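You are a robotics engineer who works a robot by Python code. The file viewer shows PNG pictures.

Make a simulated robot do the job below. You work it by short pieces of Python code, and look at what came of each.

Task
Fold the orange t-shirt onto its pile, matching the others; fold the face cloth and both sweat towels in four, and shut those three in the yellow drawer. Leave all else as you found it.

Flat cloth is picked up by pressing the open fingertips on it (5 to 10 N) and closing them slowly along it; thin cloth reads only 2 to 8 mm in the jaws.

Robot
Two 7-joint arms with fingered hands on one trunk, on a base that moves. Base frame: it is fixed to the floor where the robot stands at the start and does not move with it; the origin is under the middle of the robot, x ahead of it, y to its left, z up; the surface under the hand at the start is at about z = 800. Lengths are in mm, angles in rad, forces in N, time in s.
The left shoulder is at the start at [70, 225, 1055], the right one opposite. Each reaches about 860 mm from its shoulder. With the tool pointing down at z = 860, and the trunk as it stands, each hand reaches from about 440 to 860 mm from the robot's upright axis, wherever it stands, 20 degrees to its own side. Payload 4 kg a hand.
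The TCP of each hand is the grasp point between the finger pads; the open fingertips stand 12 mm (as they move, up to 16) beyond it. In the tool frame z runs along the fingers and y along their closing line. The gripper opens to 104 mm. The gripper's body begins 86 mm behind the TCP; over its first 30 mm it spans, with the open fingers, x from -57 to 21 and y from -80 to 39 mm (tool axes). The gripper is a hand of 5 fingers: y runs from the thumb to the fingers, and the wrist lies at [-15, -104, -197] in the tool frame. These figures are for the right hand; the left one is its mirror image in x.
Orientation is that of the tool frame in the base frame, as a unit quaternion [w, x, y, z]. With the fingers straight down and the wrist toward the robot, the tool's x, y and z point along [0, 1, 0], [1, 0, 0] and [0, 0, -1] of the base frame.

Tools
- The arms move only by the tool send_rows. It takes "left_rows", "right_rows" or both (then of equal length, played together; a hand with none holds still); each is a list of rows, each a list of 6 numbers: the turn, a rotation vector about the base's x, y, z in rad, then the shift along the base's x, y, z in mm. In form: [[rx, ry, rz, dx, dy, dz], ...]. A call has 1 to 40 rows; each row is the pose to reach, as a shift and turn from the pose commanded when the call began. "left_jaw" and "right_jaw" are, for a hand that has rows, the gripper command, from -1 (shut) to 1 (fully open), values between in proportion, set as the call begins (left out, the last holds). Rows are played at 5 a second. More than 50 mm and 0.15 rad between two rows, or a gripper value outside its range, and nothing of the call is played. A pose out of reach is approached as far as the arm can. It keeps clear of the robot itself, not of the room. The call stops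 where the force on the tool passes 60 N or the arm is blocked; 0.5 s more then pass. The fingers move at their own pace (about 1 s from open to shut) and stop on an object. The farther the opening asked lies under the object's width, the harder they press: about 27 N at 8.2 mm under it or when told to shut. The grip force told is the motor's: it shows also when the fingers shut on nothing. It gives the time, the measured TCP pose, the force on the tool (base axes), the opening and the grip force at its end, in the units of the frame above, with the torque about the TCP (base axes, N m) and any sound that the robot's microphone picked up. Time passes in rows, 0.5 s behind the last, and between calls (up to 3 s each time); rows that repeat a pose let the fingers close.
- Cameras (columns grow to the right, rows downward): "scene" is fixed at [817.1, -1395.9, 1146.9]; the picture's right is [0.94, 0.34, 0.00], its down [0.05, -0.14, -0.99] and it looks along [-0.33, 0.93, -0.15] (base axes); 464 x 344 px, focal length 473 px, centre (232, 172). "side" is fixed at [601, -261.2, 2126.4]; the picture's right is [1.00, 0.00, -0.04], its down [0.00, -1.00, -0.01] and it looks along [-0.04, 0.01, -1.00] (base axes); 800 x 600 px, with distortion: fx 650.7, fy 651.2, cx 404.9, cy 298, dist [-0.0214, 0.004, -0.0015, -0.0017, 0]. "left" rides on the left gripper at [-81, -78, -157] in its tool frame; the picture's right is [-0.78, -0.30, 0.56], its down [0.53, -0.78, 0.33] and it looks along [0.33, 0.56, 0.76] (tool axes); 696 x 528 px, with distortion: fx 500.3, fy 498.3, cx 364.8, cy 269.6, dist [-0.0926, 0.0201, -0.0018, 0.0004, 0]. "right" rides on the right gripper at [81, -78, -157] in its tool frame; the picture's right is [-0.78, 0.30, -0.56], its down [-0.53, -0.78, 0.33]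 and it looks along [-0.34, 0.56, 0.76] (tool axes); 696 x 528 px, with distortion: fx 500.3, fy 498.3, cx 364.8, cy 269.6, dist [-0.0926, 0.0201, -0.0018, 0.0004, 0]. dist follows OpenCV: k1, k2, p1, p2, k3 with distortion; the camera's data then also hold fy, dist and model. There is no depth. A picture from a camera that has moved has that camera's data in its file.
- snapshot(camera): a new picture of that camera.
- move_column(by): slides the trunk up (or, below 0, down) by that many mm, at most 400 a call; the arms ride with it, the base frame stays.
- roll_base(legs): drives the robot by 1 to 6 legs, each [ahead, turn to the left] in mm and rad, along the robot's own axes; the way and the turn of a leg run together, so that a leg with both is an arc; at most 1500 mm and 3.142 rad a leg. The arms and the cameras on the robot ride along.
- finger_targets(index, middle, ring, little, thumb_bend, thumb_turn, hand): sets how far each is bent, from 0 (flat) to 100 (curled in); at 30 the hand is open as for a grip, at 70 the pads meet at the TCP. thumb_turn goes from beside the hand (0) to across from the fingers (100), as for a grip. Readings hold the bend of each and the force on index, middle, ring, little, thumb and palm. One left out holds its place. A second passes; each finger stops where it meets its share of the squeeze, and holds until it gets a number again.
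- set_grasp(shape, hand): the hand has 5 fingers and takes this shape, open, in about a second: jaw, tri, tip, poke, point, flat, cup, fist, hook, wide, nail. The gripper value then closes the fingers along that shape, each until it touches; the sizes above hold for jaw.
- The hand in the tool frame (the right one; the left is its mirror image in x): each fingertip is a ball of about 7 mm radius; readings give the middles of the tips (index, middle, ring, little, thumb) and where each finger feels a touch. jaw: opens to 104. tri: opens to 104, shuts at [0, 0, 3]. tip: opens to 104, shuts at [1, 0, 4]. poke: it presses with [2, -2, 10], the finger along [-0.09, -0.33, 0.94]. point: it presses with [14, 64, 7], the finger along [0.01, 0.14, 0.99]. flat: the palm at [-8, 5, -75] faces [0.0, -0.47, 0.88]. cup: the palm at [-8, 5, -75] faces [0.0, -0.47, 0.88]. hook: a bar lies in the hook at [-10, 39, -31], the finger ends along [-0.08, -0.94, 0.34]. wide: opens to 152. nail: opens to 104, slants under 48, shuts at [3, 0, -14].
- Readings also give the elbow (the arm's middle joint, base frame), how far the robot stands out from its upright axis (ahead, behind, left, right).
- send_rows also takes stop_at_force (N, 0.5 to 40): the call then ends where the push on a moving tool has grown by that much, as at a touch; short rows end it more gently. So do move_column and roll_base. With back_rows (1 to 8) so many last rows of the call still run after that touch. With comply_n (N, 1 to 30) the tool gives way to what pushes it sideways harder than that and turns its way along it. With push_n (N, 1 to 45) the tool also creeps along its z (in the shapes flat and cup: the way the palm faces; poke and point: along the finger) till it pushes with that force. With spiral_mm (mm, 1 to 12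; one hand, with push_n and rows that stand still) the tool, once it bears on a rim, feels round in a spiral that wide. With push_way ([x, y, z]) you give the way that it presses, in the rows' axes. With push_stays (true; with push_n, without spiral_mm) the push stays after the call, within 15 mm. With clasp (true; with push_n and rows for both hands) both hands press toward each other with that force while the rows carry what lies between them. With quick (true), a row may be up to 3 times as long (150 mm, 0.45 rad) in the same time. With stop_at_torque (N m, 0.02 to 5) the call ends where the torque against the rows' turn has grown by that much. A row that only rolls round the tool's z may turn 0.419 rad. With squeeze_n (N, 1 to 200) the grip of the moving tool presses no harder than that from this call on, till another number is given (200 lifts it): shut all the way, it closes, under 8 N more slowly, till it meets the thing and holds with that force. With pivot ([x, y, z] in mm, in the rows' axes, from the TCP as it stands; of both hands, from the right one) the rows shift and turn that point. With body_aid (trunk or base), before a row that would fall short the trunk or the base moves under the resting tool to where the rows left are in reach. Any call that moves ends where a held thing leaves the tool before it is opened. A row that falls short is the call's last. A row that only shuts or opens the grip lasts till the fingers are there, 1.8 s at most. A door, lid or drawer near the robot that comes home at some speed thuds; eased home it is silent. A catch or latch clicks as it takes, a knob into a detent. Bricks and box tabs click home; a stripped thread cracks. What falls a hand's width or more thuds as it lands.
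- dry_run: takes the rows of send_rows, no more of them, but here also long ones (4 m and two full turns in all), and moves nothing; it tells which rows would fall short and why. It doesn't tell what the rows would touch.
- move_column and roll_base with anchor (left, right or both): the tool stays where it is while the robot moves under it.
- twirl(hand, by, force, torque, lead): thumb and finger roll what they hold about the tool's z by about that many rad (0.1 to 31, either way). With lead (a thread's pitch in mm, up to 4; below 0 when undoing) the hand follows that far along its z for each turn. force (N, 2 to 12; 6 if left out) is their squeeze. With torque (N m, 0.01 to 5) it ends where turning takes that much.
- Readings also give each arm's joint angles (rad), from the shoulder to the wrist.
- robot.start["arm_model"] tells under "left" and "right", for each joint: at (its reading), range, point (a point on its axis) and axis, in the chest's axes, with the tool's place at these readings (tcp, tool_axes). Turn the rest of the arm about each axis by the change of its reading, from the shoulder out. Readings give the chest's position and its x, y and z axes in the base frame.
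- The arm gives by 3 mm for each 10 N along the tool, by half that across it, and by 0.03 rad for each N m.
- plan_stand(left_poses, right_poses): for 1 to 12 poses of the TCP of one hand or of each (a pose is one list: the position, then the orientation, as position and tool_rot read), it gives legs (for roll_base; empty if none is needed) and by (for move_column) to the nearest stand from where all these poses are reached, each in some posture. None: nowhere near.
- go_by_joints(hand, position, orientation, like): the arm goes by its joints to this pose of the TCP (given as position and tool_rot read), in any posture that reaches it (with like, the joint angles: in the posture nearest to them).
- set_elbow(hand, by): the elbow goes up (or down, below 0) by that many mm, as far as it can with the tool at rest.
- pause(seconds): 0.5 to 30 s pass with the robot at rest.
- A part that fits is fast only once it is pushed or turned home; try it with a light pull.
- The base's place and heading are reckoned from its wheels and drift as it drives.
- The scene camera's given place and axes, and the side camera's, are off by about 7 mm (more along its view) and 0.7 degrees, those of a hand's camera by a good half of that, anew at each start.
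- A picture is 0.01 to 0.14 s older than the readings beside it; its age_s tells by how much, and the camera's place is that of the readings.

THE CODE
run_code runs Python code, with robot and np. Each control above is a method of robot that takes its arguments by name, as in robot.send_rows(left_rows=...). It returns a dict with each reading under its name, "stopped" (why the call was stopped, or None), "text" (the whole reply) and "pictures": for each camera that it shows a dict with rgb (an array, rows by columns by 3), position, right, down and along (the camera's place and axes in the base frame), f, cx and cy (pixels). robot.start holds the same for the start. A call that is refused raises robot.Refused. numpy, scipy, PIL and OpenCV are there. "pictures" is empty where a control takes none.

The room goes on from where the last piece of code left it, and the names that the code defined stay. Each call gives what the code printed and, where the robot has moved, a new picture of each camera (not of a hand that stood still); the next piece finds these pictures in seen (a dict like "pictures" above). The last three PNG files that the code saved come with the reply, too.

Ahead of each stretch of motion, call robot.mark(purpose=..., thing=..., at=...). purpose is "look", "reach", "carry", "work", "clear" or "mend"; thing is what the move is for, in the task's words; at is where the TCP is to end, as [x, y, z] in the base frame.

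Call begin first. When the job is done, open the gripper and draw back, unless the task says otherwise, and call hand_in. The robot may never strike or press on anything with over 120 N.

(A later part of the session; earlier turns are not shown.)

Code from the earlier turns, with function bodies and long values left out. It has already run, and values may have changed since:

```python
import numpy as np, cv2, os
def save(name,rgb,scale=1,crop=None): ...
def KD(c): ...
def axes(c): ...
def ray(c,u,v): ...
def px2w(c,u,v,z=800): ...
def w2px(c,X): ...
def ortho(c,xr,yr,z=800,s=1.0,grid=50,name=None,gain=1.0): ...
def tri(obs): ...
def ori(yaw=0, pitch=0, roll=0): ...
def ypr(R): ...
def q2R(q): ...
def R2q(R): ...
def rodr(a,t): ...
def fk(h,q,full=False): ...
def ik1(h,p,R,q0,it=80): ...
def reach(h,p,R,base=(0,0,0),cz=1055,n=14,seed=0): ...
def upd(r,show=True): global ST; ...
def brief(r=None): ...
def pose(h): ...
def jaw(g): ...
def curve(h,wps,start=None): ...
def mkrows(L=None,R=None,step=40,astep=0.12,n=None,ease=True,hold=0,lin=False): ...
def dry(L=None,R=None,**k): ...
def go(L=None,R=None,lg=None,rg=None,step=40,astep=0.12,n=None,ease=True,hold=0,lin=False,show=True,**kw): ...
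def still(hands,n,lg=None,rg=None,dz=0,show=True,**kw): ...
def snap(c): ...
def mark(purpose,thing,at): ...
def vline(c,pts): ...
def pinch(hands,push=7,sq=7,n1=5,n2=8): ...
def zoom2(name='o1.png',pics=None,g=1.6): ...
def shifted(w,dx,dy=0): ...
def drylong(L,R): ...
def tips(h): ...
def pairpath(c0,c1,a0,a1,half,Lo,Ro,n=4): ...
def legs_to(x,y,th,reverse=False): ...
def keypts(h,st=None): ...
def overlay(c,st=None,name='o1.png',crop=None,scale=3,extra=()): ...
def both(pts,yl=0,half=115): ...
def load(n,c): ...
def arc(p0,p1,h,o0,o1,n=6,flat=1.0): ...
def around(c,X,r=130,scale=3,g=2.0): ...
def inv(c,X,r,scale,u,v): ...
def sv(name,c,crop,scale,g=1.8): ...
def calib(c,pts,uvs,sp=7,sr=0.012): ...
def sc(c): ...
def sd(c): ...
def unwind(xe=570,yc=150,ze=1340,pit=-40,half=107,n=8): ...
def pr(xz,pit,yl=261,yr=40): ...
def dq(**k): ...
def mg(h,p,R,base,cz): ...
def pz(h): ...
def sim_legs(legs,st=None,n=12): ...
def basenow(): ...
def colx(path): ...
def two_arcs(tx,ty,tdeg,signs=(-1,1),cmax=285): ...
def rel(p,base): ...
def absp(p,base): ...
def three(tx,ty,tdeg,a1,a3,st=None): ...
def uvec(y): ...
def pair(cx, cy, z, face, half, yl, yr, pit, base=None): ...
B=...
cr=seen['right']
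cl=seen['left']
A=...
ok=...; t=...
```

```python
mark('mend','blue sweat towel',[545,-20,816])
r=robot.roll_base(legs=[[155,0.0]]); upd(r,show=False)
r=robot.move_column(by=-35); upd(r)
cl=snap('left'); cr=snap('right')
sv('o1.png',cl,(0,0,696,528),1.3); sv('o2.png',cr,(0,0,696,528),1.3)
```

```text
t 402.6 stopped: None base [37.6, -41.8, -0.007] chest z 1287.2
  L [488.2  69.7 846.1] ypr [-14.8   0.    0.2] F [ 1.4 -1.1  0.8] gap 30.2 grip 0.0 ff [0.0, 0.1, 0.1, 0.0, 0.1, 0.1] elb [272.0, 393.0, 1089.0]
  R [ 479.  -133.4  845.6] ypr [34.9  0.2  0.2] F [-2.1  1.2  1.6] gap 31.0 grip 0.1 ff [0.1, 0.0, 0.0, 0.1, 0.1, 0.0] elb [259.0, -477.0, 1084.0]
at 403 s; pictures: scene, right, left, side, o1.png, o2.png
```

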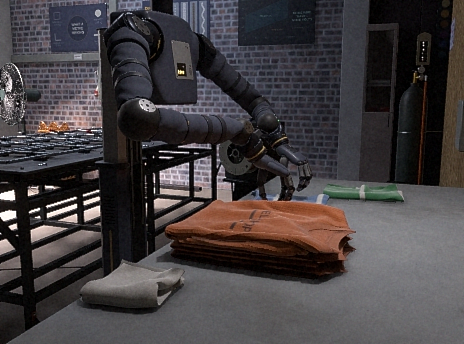

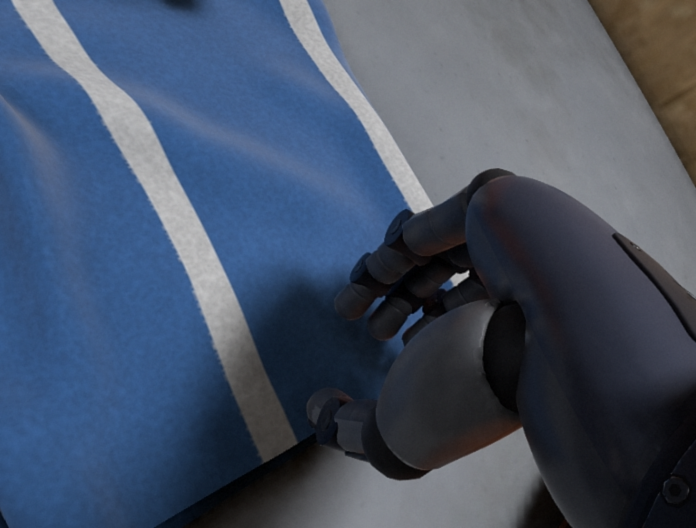

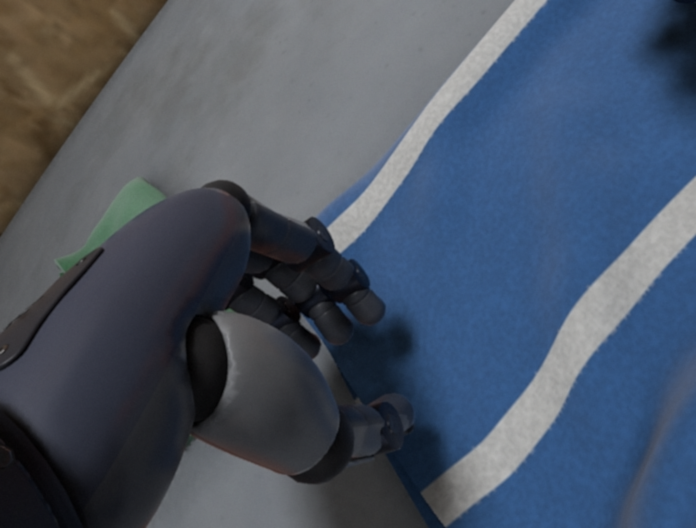

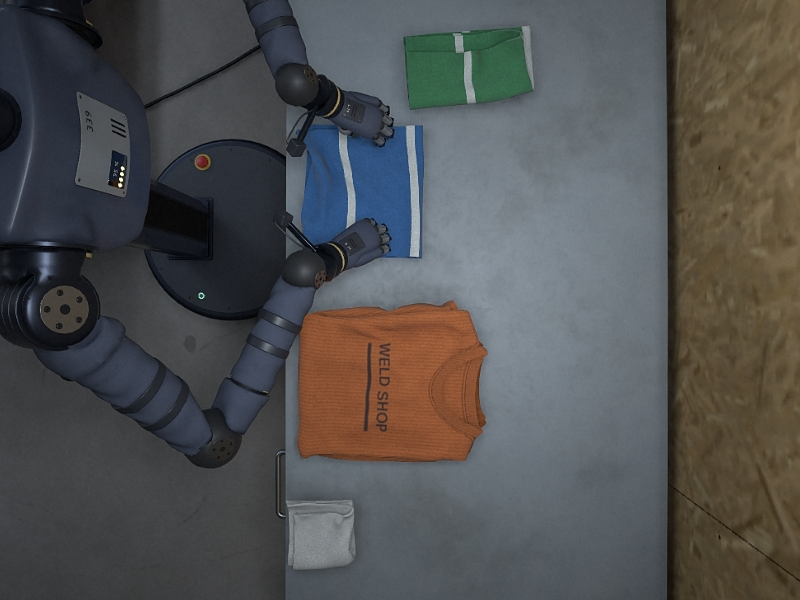

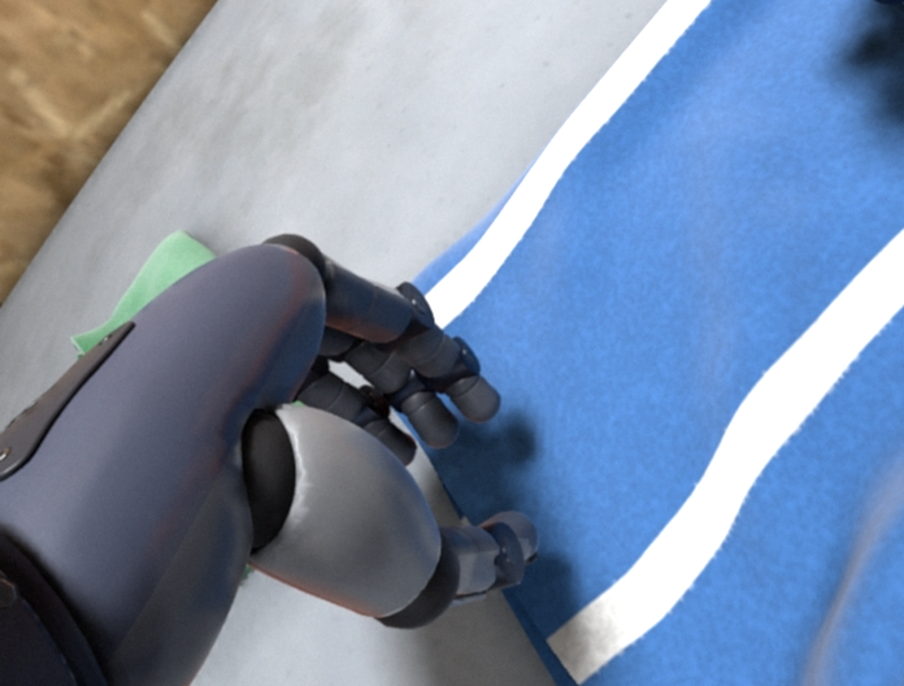

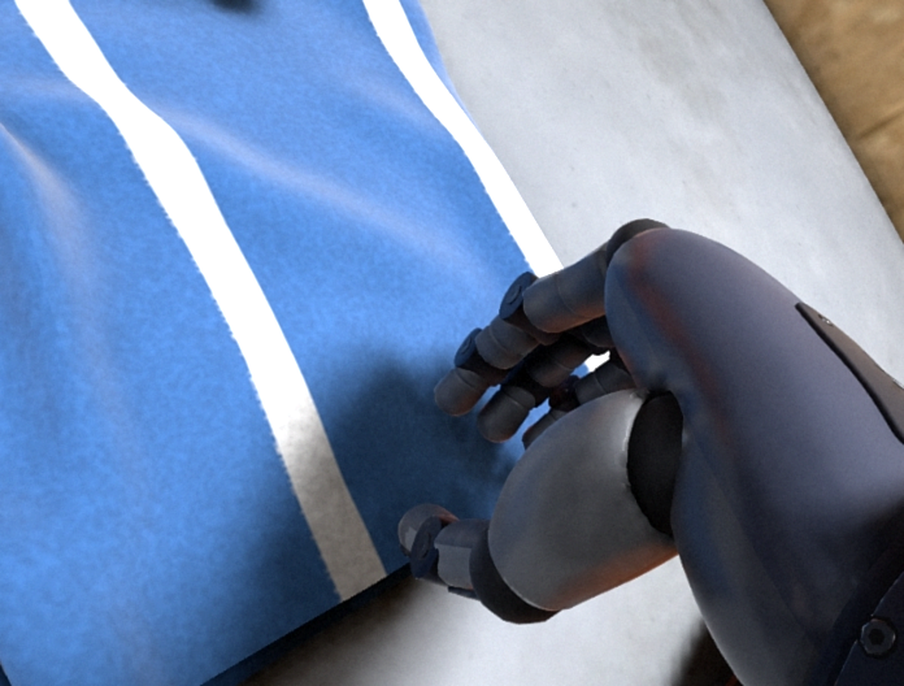

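```python
print(np.round(px2w(cl,432,508,807)),np.round(px2w(cr,280,452,807)),np.round(px2w(cl,338,240,815)),np.round(px2w(cr,420,200,815)))
A=dict(L=[(np.array([533,68,838.]),ori(-10,-2,0)),(np.array([540,68,822.]),ori(-10,-2,0))],
       R=[(np.array([530,-115,838.]),ori(16,-2,0)),(np.array([538,-113,822.]),ori(14,-2,0))],step=18)
ok,t=dq(L=A['L']+[np.array([540,68,810.]),np.array([640,68,830.])],R=A['R']+[np.array([538,-113,810.]),np.array([630,-113,830.])]); print(ok,t)
if ok:
    r=go(lg=40,rg=40,**A)
    r=pinch(['left','right'],push=8,sq=7); pz('left'); pz('right')
    sv('o1.png',snap('side'),(270,100,480,290),5)
```

```text
[443.  99. 807.] [ 448. -153.  807.] [574.  59. 815.] [589. -78. 815.]
True every row is in reach
t 404.4 stopped: None base [37.6, -41.8, -0.007] chest z 1287.1
  L [540.5  68.1 821. ] ypr [-10.1  -1.9  -0.1] F [ 1.  -0.3 -0.6] gap 38.0 grip 0.0 ff [0.0, 0.0, 0.1, 0.0, 0.0, 0.0] elb [284.0, 368.0, 1075.1]
  R [ 538.5 -112.4  821.8] ypr [14.2 -2.2 -0. ] F [-1.2  0.6  2.1] gap 39.8 grip 0.0 ff [0.1, 0.1, 0.1, 0.0, 0.0, 0.0] elb [269.0, -416.0, 1042.0]
  >> left joints allow a turn about the tool's z of: [0.873, -1.571] | right joints allow a turn about the tool's z of: [1.745, -3.665]
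t 408.0 stopped: None base [37.6, -41.8, -0.007] chest z 1287.2
  L [541.9  66.4 817.7] ypr [-10.2  -2.3  -0.1] F [ 1.9 -3.8  7.8] gap 3.0 grip 6.9 ff [0.1, 0.0, 0.0, 0.0, 0.1, 0.0] elb [284.0, 366.0, 1072.0]
  R [ 539.4 -111.1  819.2] ypr [14.4 -2.5  0.1] F [0.6 5.  7. ] gap 1.2 grip 5.7 ff [0.1, 0.0, 0.0, 0.1, 0.0, 0.0] elb [268.0, -415.0, 1041.0]
  >> left joints allow a turn about the tool's z of: [0.873, -1.745] | right joints allow a turn about the tool's z of: [1.745, -3.491]
   tips z [814.8 814.3 815.7 829.5 814.6] y [ 60.  77.  93. 109.  71.] TCP [541.9  66.4 817.7]
   tips z [814.8 814.1 818.1 831.9 815.1] y [-105. -121. -138. -152. -115.] TCP [ 539.4 -111.1  819.2]
at 408 s; pictures: scene, right, left, side, o1.png
```

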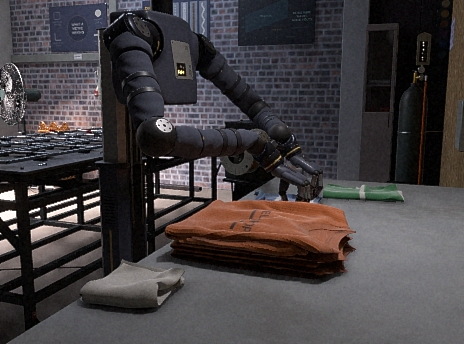

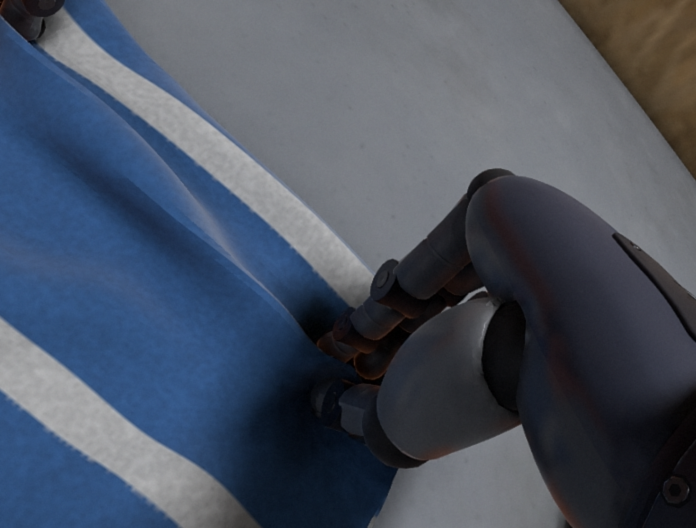

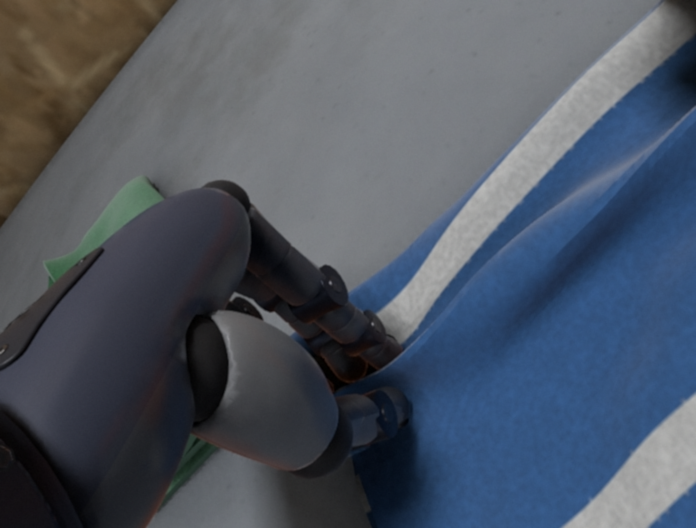

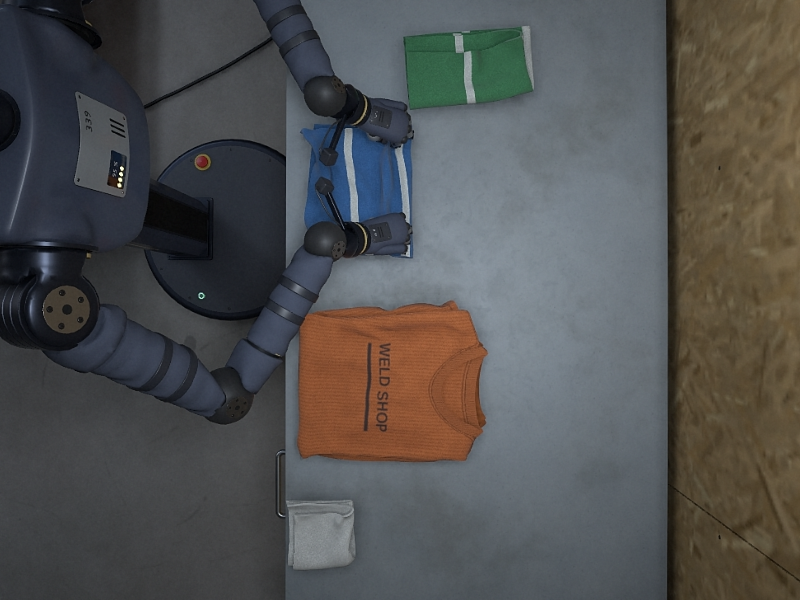

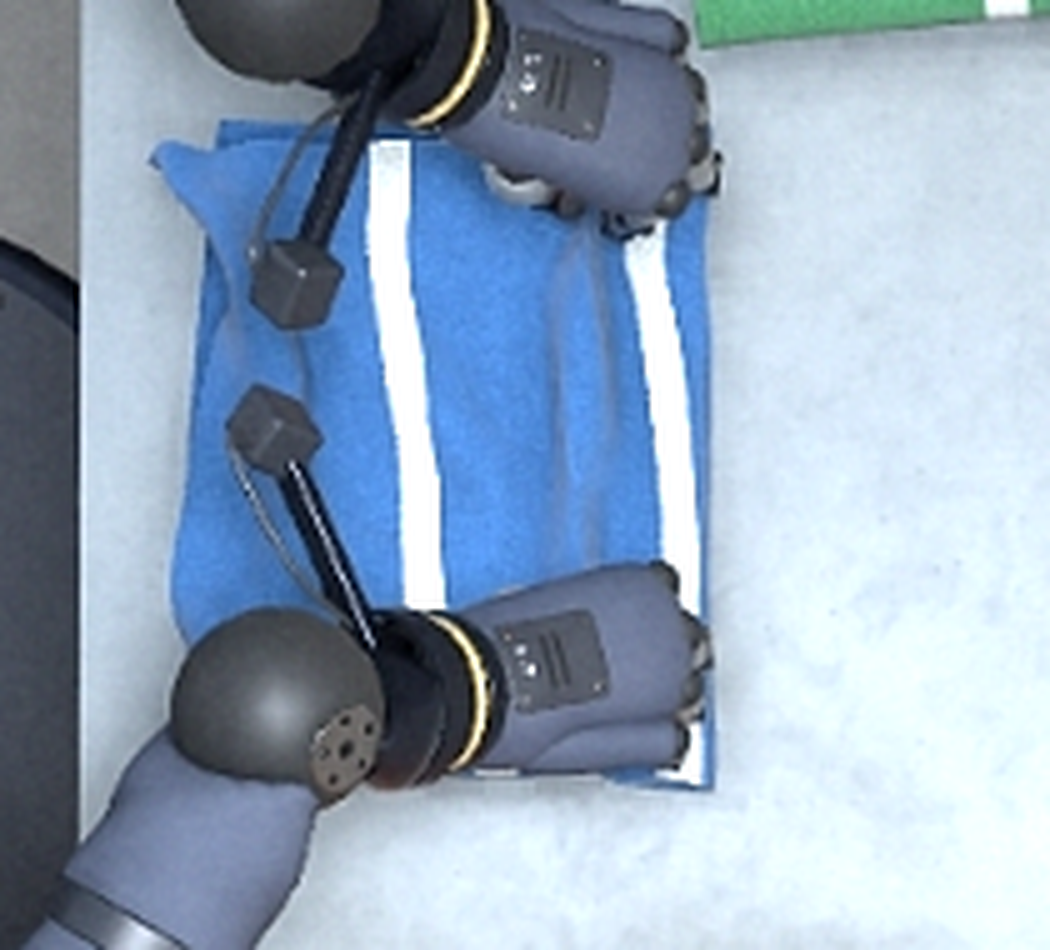

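```python
r=go(L=[(np.array([552,68,846.]),ori(-10,-6,0))],R=[(np.array([544,-112,846.]),ori(14,-6,0))],step=10,squeeze_n=10); pz('left'); pz('right')
sv('o1.png',snap('side'),(270,100,480,290),5)
```

```text
t 409.9 stopped: None base [37.6, -41.8, -0.007] chest z 1287.1
  L [550.5  69.5 840.3] ypr [-9.9 -5.4  0.1] F [ 1.6 -1.5 -1.7] gap 1.2 grip 10.6 ff [0.0, 0.0, 0.1, 0.1, 0.0, 0.0] elb [282.0, 372.1, 1077.0]
  R [ 543.  -113.5  841. ] ypr [13.7 -5.5  0.1] F [-1.   1.4 -2.5] gap 0.0 grip 10.1 ff [0.0, 0.0, 0.1, 0.1, 0.0, 0.1] elb [264.0, -422.0, 1042.0]
  >> left joints allow a turn about the tool's z of: [0.873, -1.745] | right joints allow a turn about the tool's z of: [1.745, -3.84]
   tips z [836.7 836.8 838.4 852.3 836. ] y [ 64.  80.  97. 112.  74.] TCP [550.5  69.5 840.3]
   tips z [836.7 837.  839.4 853.8 836.4] y [-107. -124. -140. -155. -117.] TCP [ 543.  -113.5  841. ]
at 410 s; pictures: scene, right, left, side, o1.png
```

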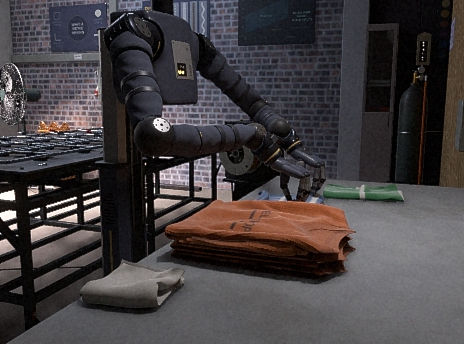

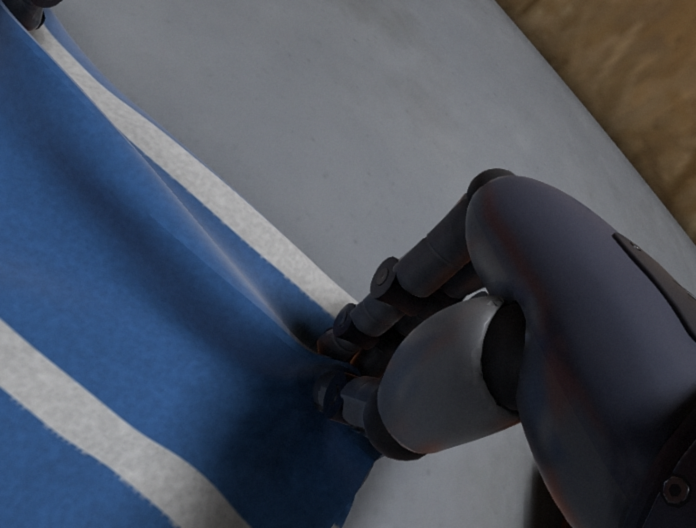

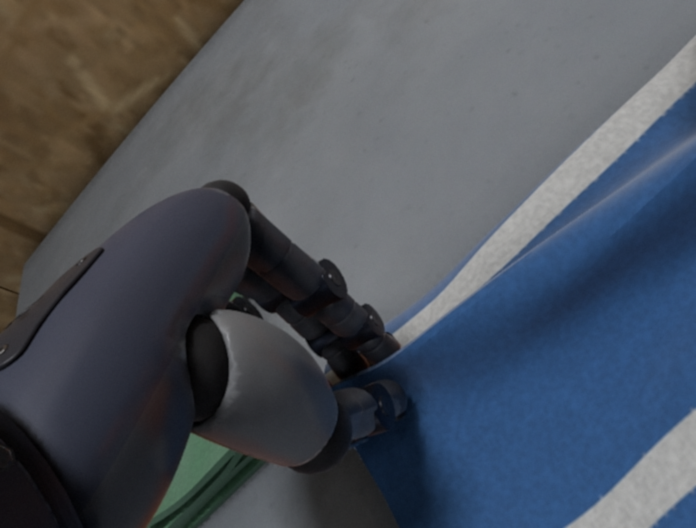

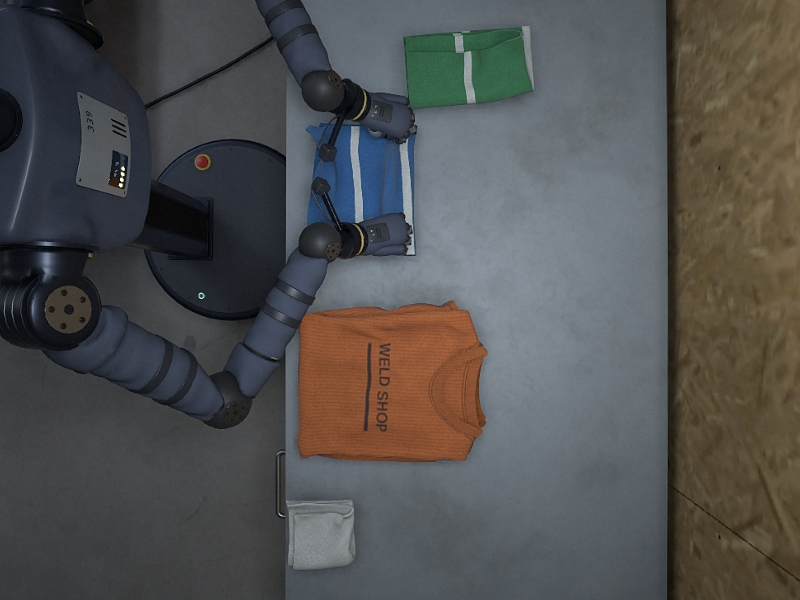

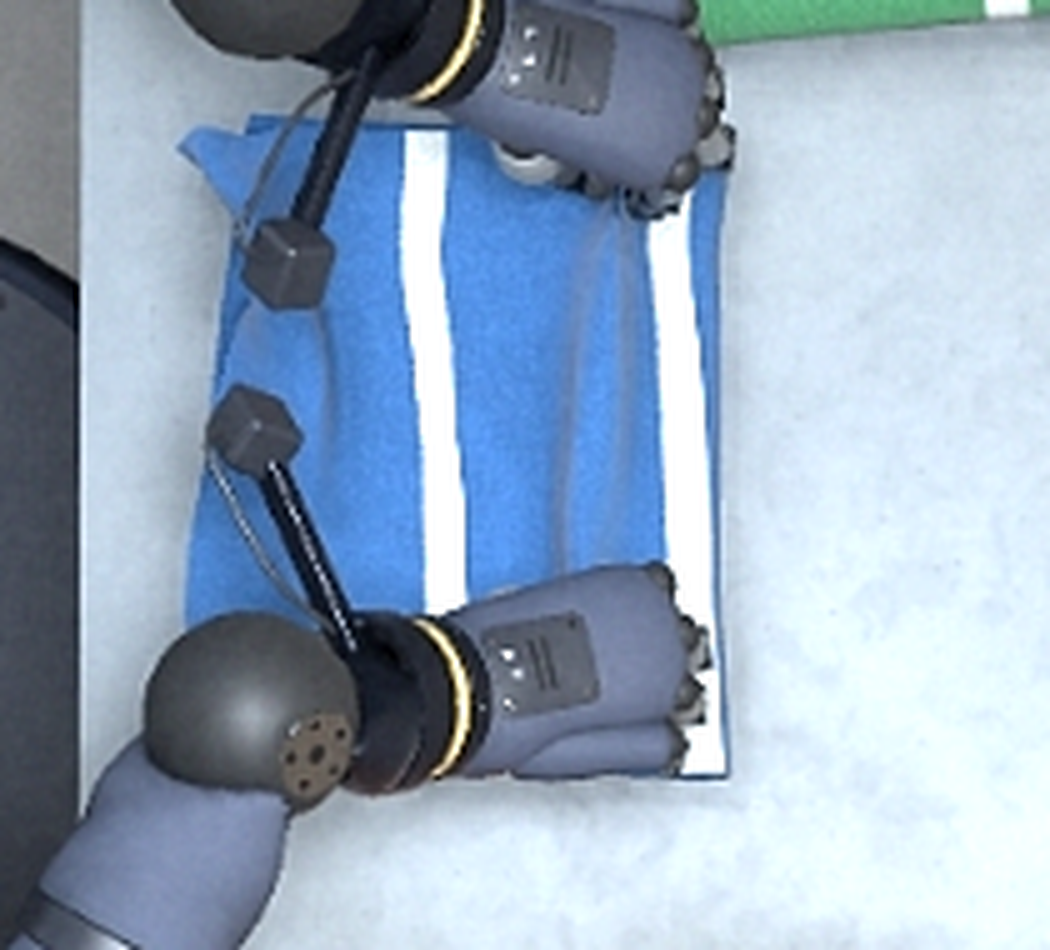

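```python
A=dict(L=[(np.array([556,69,838.]),ori(-10,-12,0))],R=[(np.array([548,-113,838.]),ori(14,-12,0))],n=3)
B=dict(L=[(np.array([545,72,868.]),ori(-12,-12,0)),(np.array([440,80,885.]),ori(-16,-18,0)),(np.array([385,84,870.]),ori(-20,-25,0))],
       R=[(np.array([537,-115,868.]),ori(16,-12,0)),(np.array([440,-122,885.]),ori(22,-18,0)),(np.array([392,-125,870.]),ori(26,-25,0))],step=30)
ok,t=dq(L=A['L']+B['L'],R=A['R']+B['R'],step=30); print(ok,t)
r=go(lg=44,rg=44,**A)
sv('o1.png',snap('side'),(270,100,480,290),5)
```

```text
True every row is in reach
t 411.0 stopped: None base [37.6, -41.8, -0.007] chest z 1287.1
  L [555.6  69.3 838.2] ypr [ -9.9 -12.1   0.2] F [ 3.5 -0.4 -2.6] gap 43.5 grip 0.1 ff [0.0, 0.0, 0.1, 0.1, 0.0, 0.0] elb [267.0, 374.0, 1067.0]
  R [ 547.6 -113.6  837.6] ypr [ 14.1 -11.8  -0.2] F [-0.6  1.4  0. ] gap 42.5 grip 0.0 ff [0.0, 0.0, 0.0, 0.0, 0.1, 0.0] elb [249.0, -425.0, 1035.0]
  >> left joints allow a turn about the tool's z of: [1.222, -1.92] | right joints allow a turn about the tool's z of: [1.745, -1.047]
at 411 s; pictures: scene, right, left, side, o1.png
```

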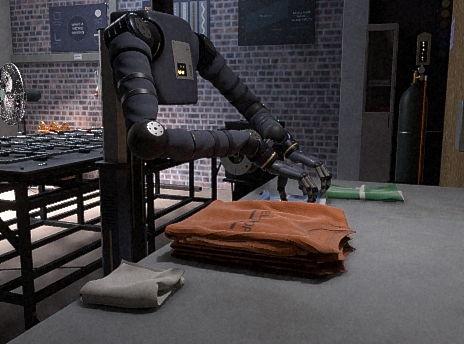

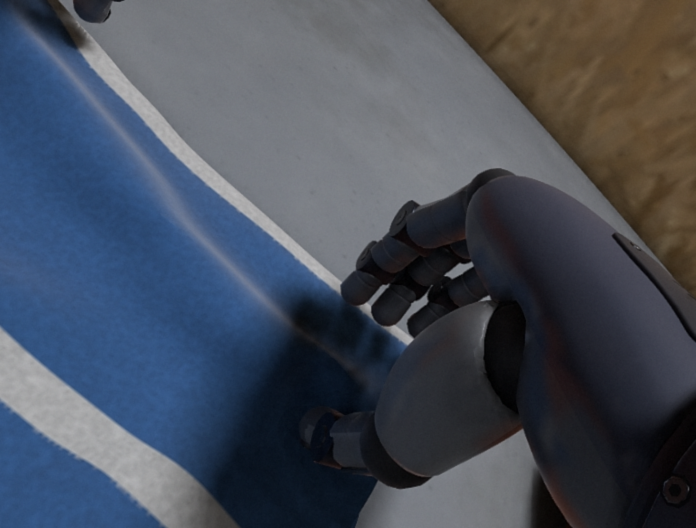

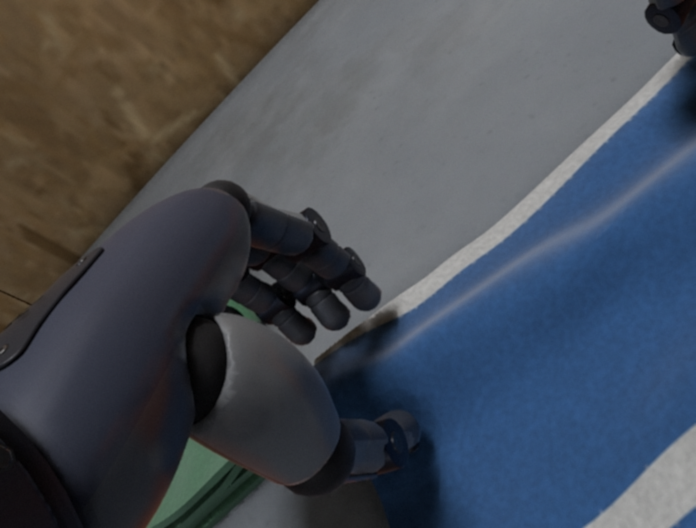

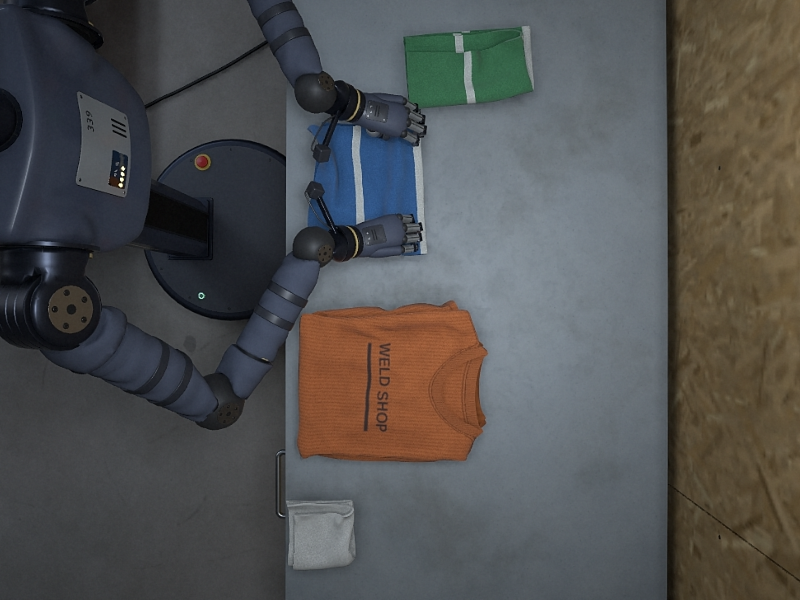

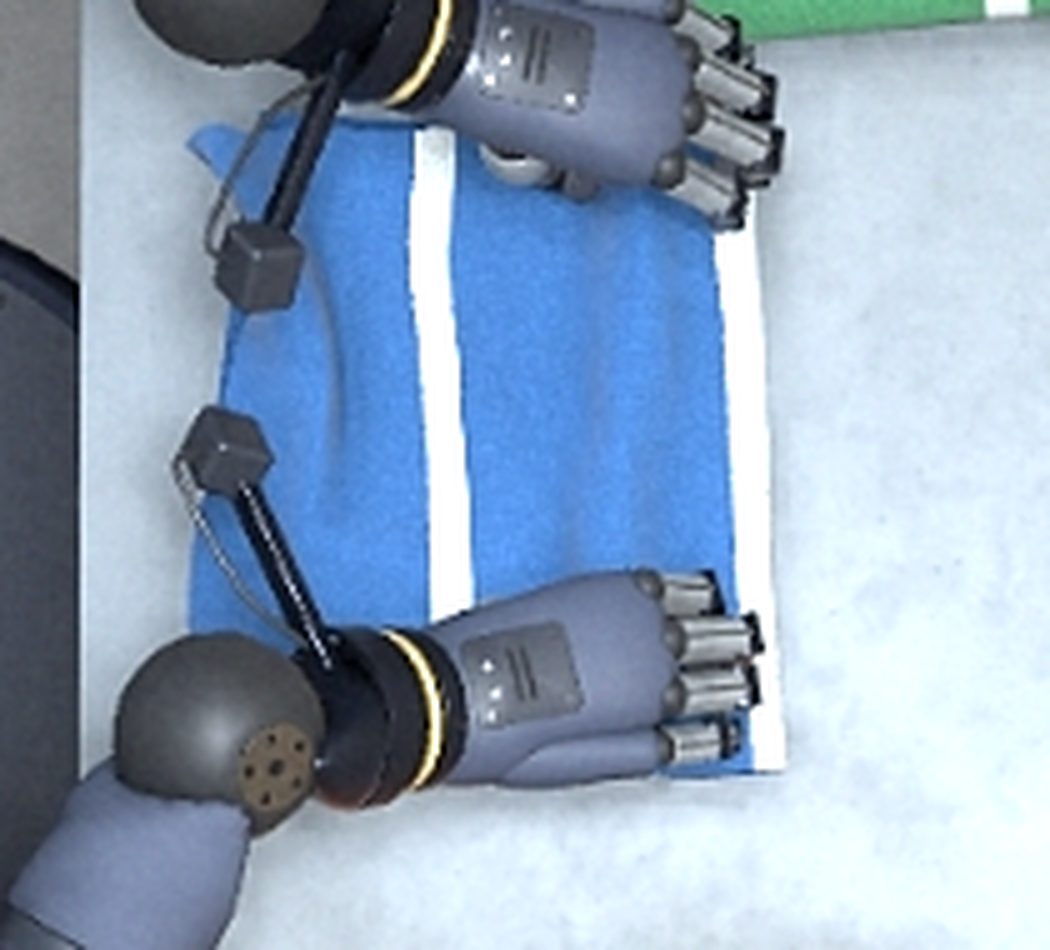

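```python
B=dict(L=[(np.array([535,72,868.]),ori(-12,-13,0)),(np.array([450,80,880.]),ori(-17,-20,0)),(np.array([385,84,866.]),ori(-22,-28,0))],
       R=[(np.array([527,-115,868.]),ori(16,-13,0)),(np.array([450,-120,880.]),ori(22,-20,0)),(np.array([392,-122,866.]),ori(28,-28,0))],step=30)
ok,t=dq(**B); print(ok,t)
mark('mend','blue sweat towel',[390,-20,825])
if ok: r=go(lg=40,rg=40,**B)
sv('o1.png',snap('side'),(270,100,480,290),5)
```

```text
True every row is in reach
t 413.3 stopped: None base [37.6, -41.8, -0.007] chest z 1286.4
  L [385.7  84.  866. ] ypr [-21.8 -28.   -0.4] F [ 4.9 -1.5  0. ] gap 40.5 grip 0.3 ff [0.0, 0.0, 0.0, 0.1, 0.0, 0.0] elb [146.0, 451.0, 1095.0]
  R [ 392.  -121.7  866.2] ypr [ 27.8 -28.    0.2] F [0.  2.2 1.3] gap 39.0 grip 0.1 ff [0.0, 0.0, 0.0, 0.0, 0.0, 0.1] elb [124.0, -504.0, 1057.0]
  >> left joints allow a turn about the tool's z of: [1.571, -2.443] | right joints allow a turn about the tool's z of: [2.094, -1.745]
at 413 s; pictures: scene, right, left, side, o1.png
```

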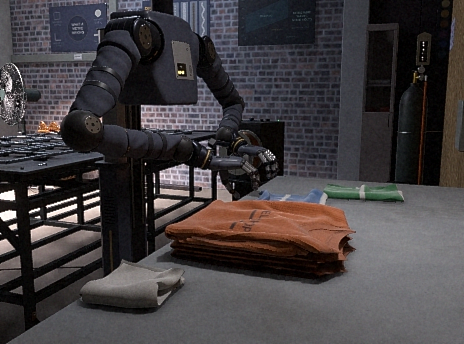

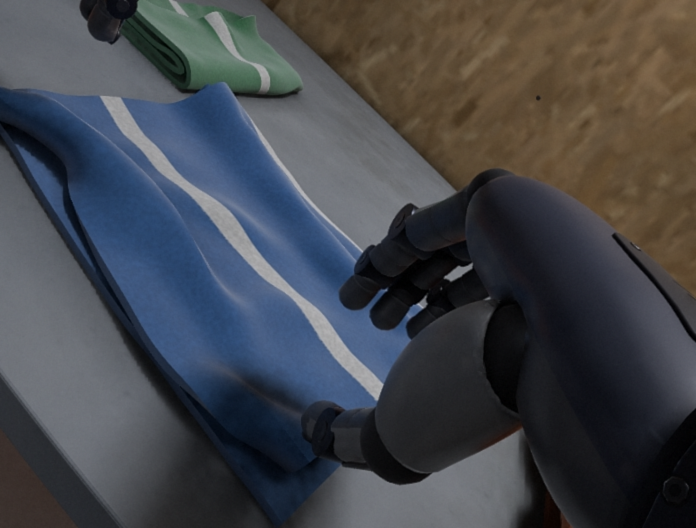

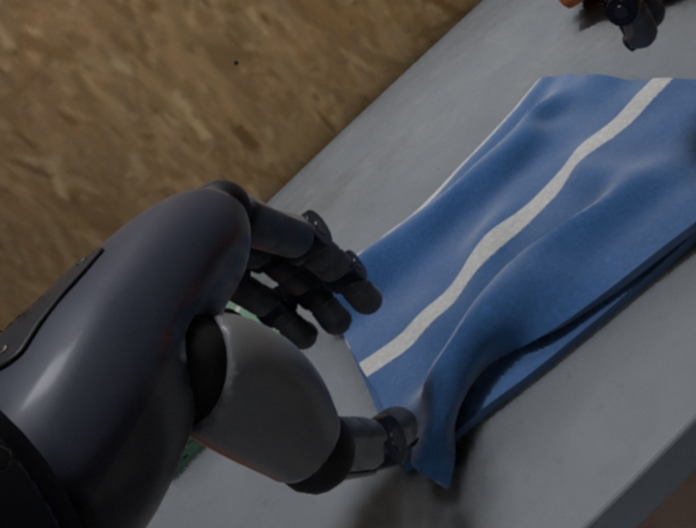

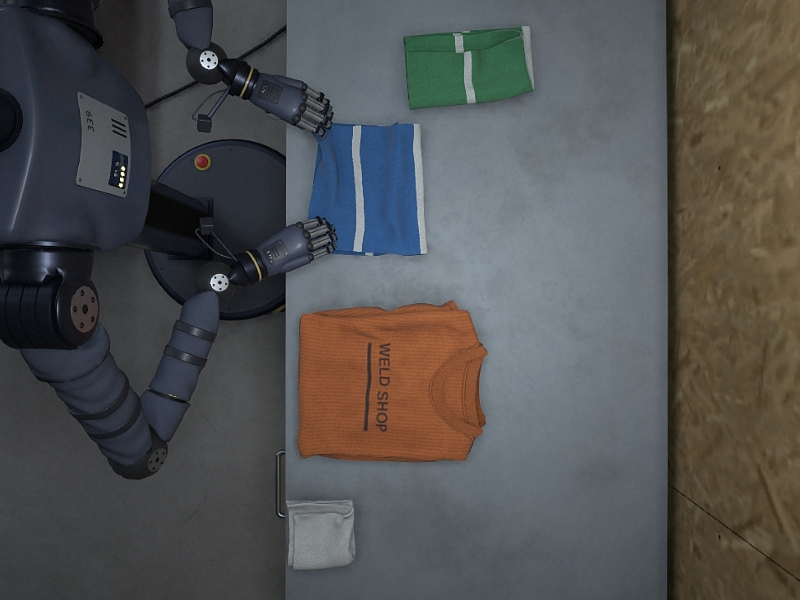

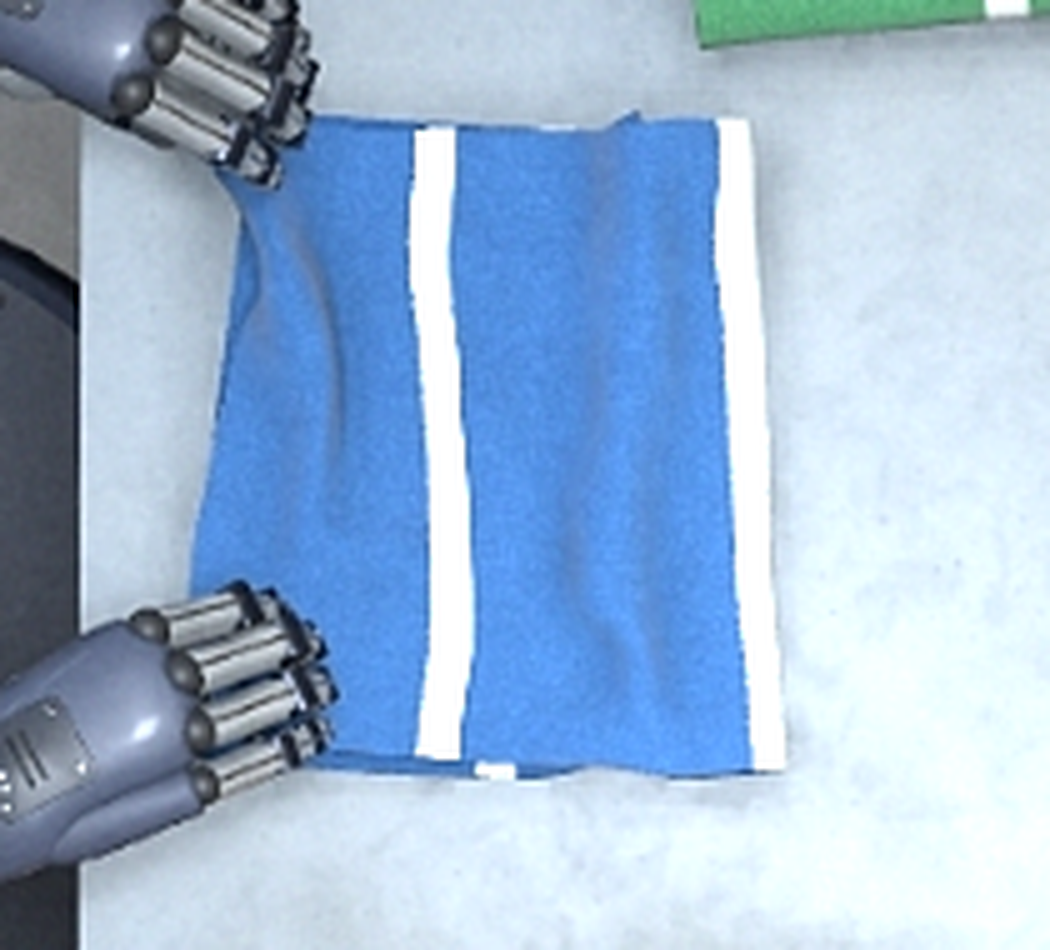

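```python
cr=seen['right']; cl=seen['left']
sv('o1.png',cr,(130,320,420,528),3.4,g=2.6); sv('o2.png',cl,(350,280,620,510),3.6,g=2.2)
print('L tip',np.round(px2w(cl,447,489,805)),'kink',tri([(cl,497,363),(cr,67,168)]))
print('L bottom hem',np.round(px2w(cl,457,441,802)),np.round(px2w(cl,600,332,802)))
print('R tip',np.round(px2w(cr,292,471,805)),'bottom corner',np.round(px2w(cr,279,526,802)),'bottom hem',np.round(px2w(cr,215,445,802)),np.round(px2w(cr,160,372,802)))
print(np.round(tips('left'))); print(np.round(tips('right')))
```

```text
L tip [371. 100. 805.] kink (array([403.2,  47.6, 807.7]), [array([-1.3, -1.3]), array([-1.4,  0.9])])
L bottom hem [390.  85. 802.] [377.   8. 802.]
R tip [ 388. -137.  805.] bottom corner [ 366. -147.  802.] bottom hem [ 369. -106.  802.] [372. -68. 802.]
[[407.  69. 876.]
 [414.  85. 875.]
 [419.  99. 880.]
 [421. 115. 890.]
 [364.  92. 851.]]
[[ 412. -105.  875.]
 [ 420. -119.  875.]
 [ 427. -135.  879.]
 [ 430. -150.  891.]
 [ 372. -133.  850.]]
at 413 s; pictures: o1.png, o2.png
```

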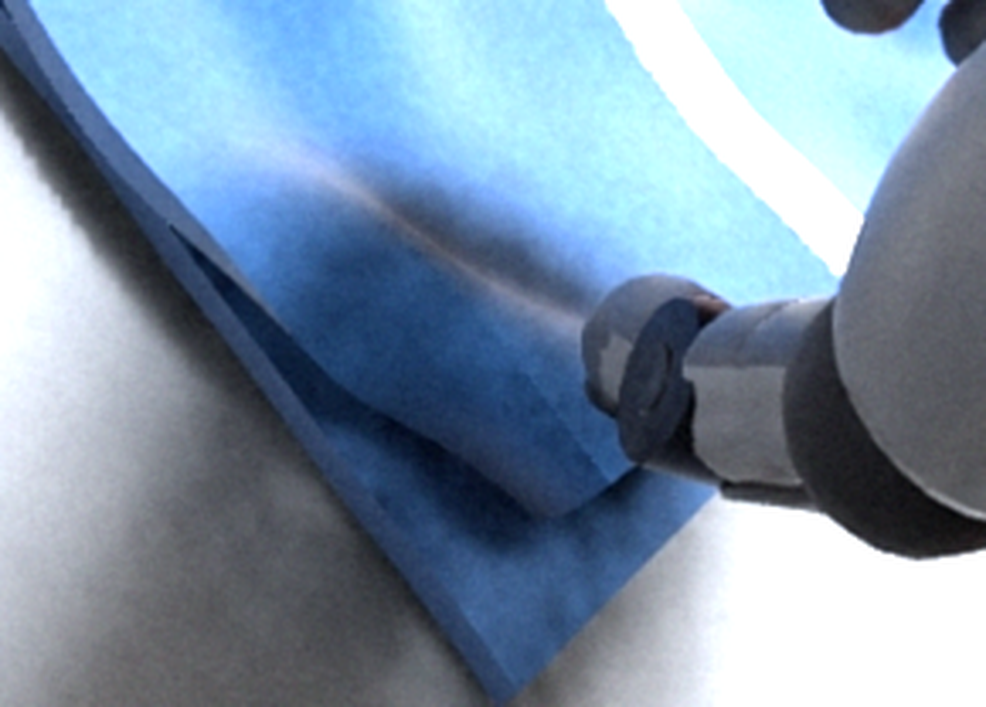

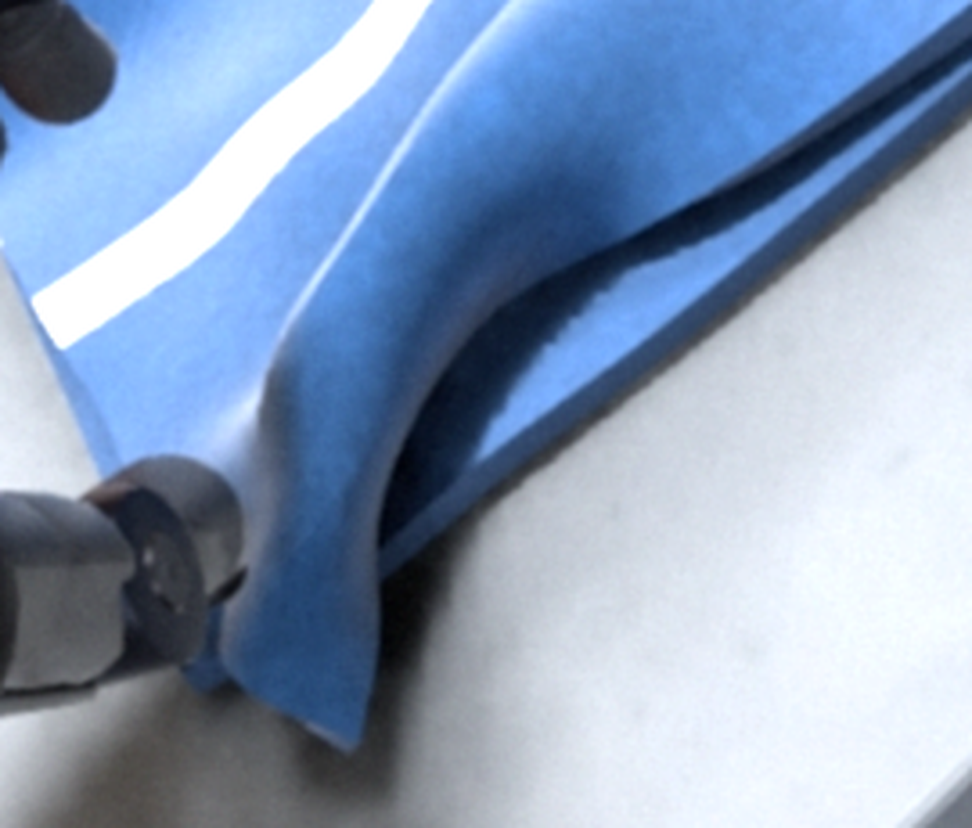

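```python
A=dict(L=[(np.array([389,85,840.]),ori(-6,-12,0)),(np.array([390,85,818.5]),ori(0,-7,0))],
       R=[(np.array([396,-120,840.]),ori(16,-10,0)),(np.array([397,-120,818.5]),ori(12,-3,0))],step=12)
ok,t=dq(**A); print(ok,t)
if ok:
    r=go(lg=40,rg=40,**A); pz('left'); pz('right')
    sv('o3.png',snap('right'),(200,250,480,500),3,g=2.8)
    r=still(['left','right'],8,lg=0,rg=0,squeeze_n=7); pz('left'); pz('right')
    sv('o1.png',snap('left'),(270,240,560,500),3,g=2.4); sv('o2.png',snap('right'),(200,250,480,500),3,g=2.8)
```

```text
True every row is in reach
t 415.2 stopped: None base [37.6, -41.8, -0.007] chest z 1286.2
  L [389.7  84.4 818.9] ypr [-0.2 -6.9 -0.1] F [ 3.5 -0.6 -0.5] gap 40.5 grip 0.1 ff [0.0, 0.0, 0.1, 0.1, 0.0, 0.0] elb [173.0, 395.0, 1040.0]
  R [ 397.3 -119.7  819.5] ypr [12.2 -3.2  0.2] F [-2.5  2.5  1.3] gap 39.0 grip 0.1 ff [0.0, 0.0, 0.0, 0.0, 0.0, 0.0] elb [172.0, -447.0, 1018.0]
  >> left joints allow a turn about the tool's z of: [1.745, -1.571] | right joints allow a turn about the tool's z of: [1.571, -5.061]
   tips z [818.6 817.8 822.7 834.4 813.1] y [ 79.  96. 111. 126.  84.] TCP [389.7  84.4 818.9]
   tips z [816.6 816.8 821.1 833.2 814.3] y [-108. -125. -141. -156. -126.] TCP [ 397.3 -119.7  819.5]
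t 417.5 stopped: None base [37.6, -41.8, -0.007] chest z 1286.2
  L [390.   84.5 818.9] ypr [-0.3 -7.   0. ] F [ 3.7 -0.5  1.2] gap 0.0 grip 7.4 ff [0.1, 0.0, 0.0, 0.0, 0.0, 0.1] elb [173.0, 395.0, 1040.0]
  R [ 397.  -119.6  819.5] ypr [12.3 -3.2  0.2] F [-2.1  3.3  2.4] gap 0.0 grip 7.0 ff [0.0, 0.0, 0.0, 0.1, 0.0, 0.0] elb [172.0, -447.0, 1018.0]
  >> left joints allow a turn about the tool's z of: [1.745, -1.571] | right joints allow a turn about the tool's z of: [1.571, -5.061]
   tips z [814.1 814.3 817.9 831.3 813.3] y [ 78.  95. 112. 126.  84.] TCP [390.   84.5 818.9]
   tips z [815.5 816.3 819.1 831.9 813.4] y [-112. -131. -147. -161. -123.] TCP [ 397.  -119.6  819.5]
at 417 s; pictures: scene, right, left, side, o3.png, o1.png, o2.png
```

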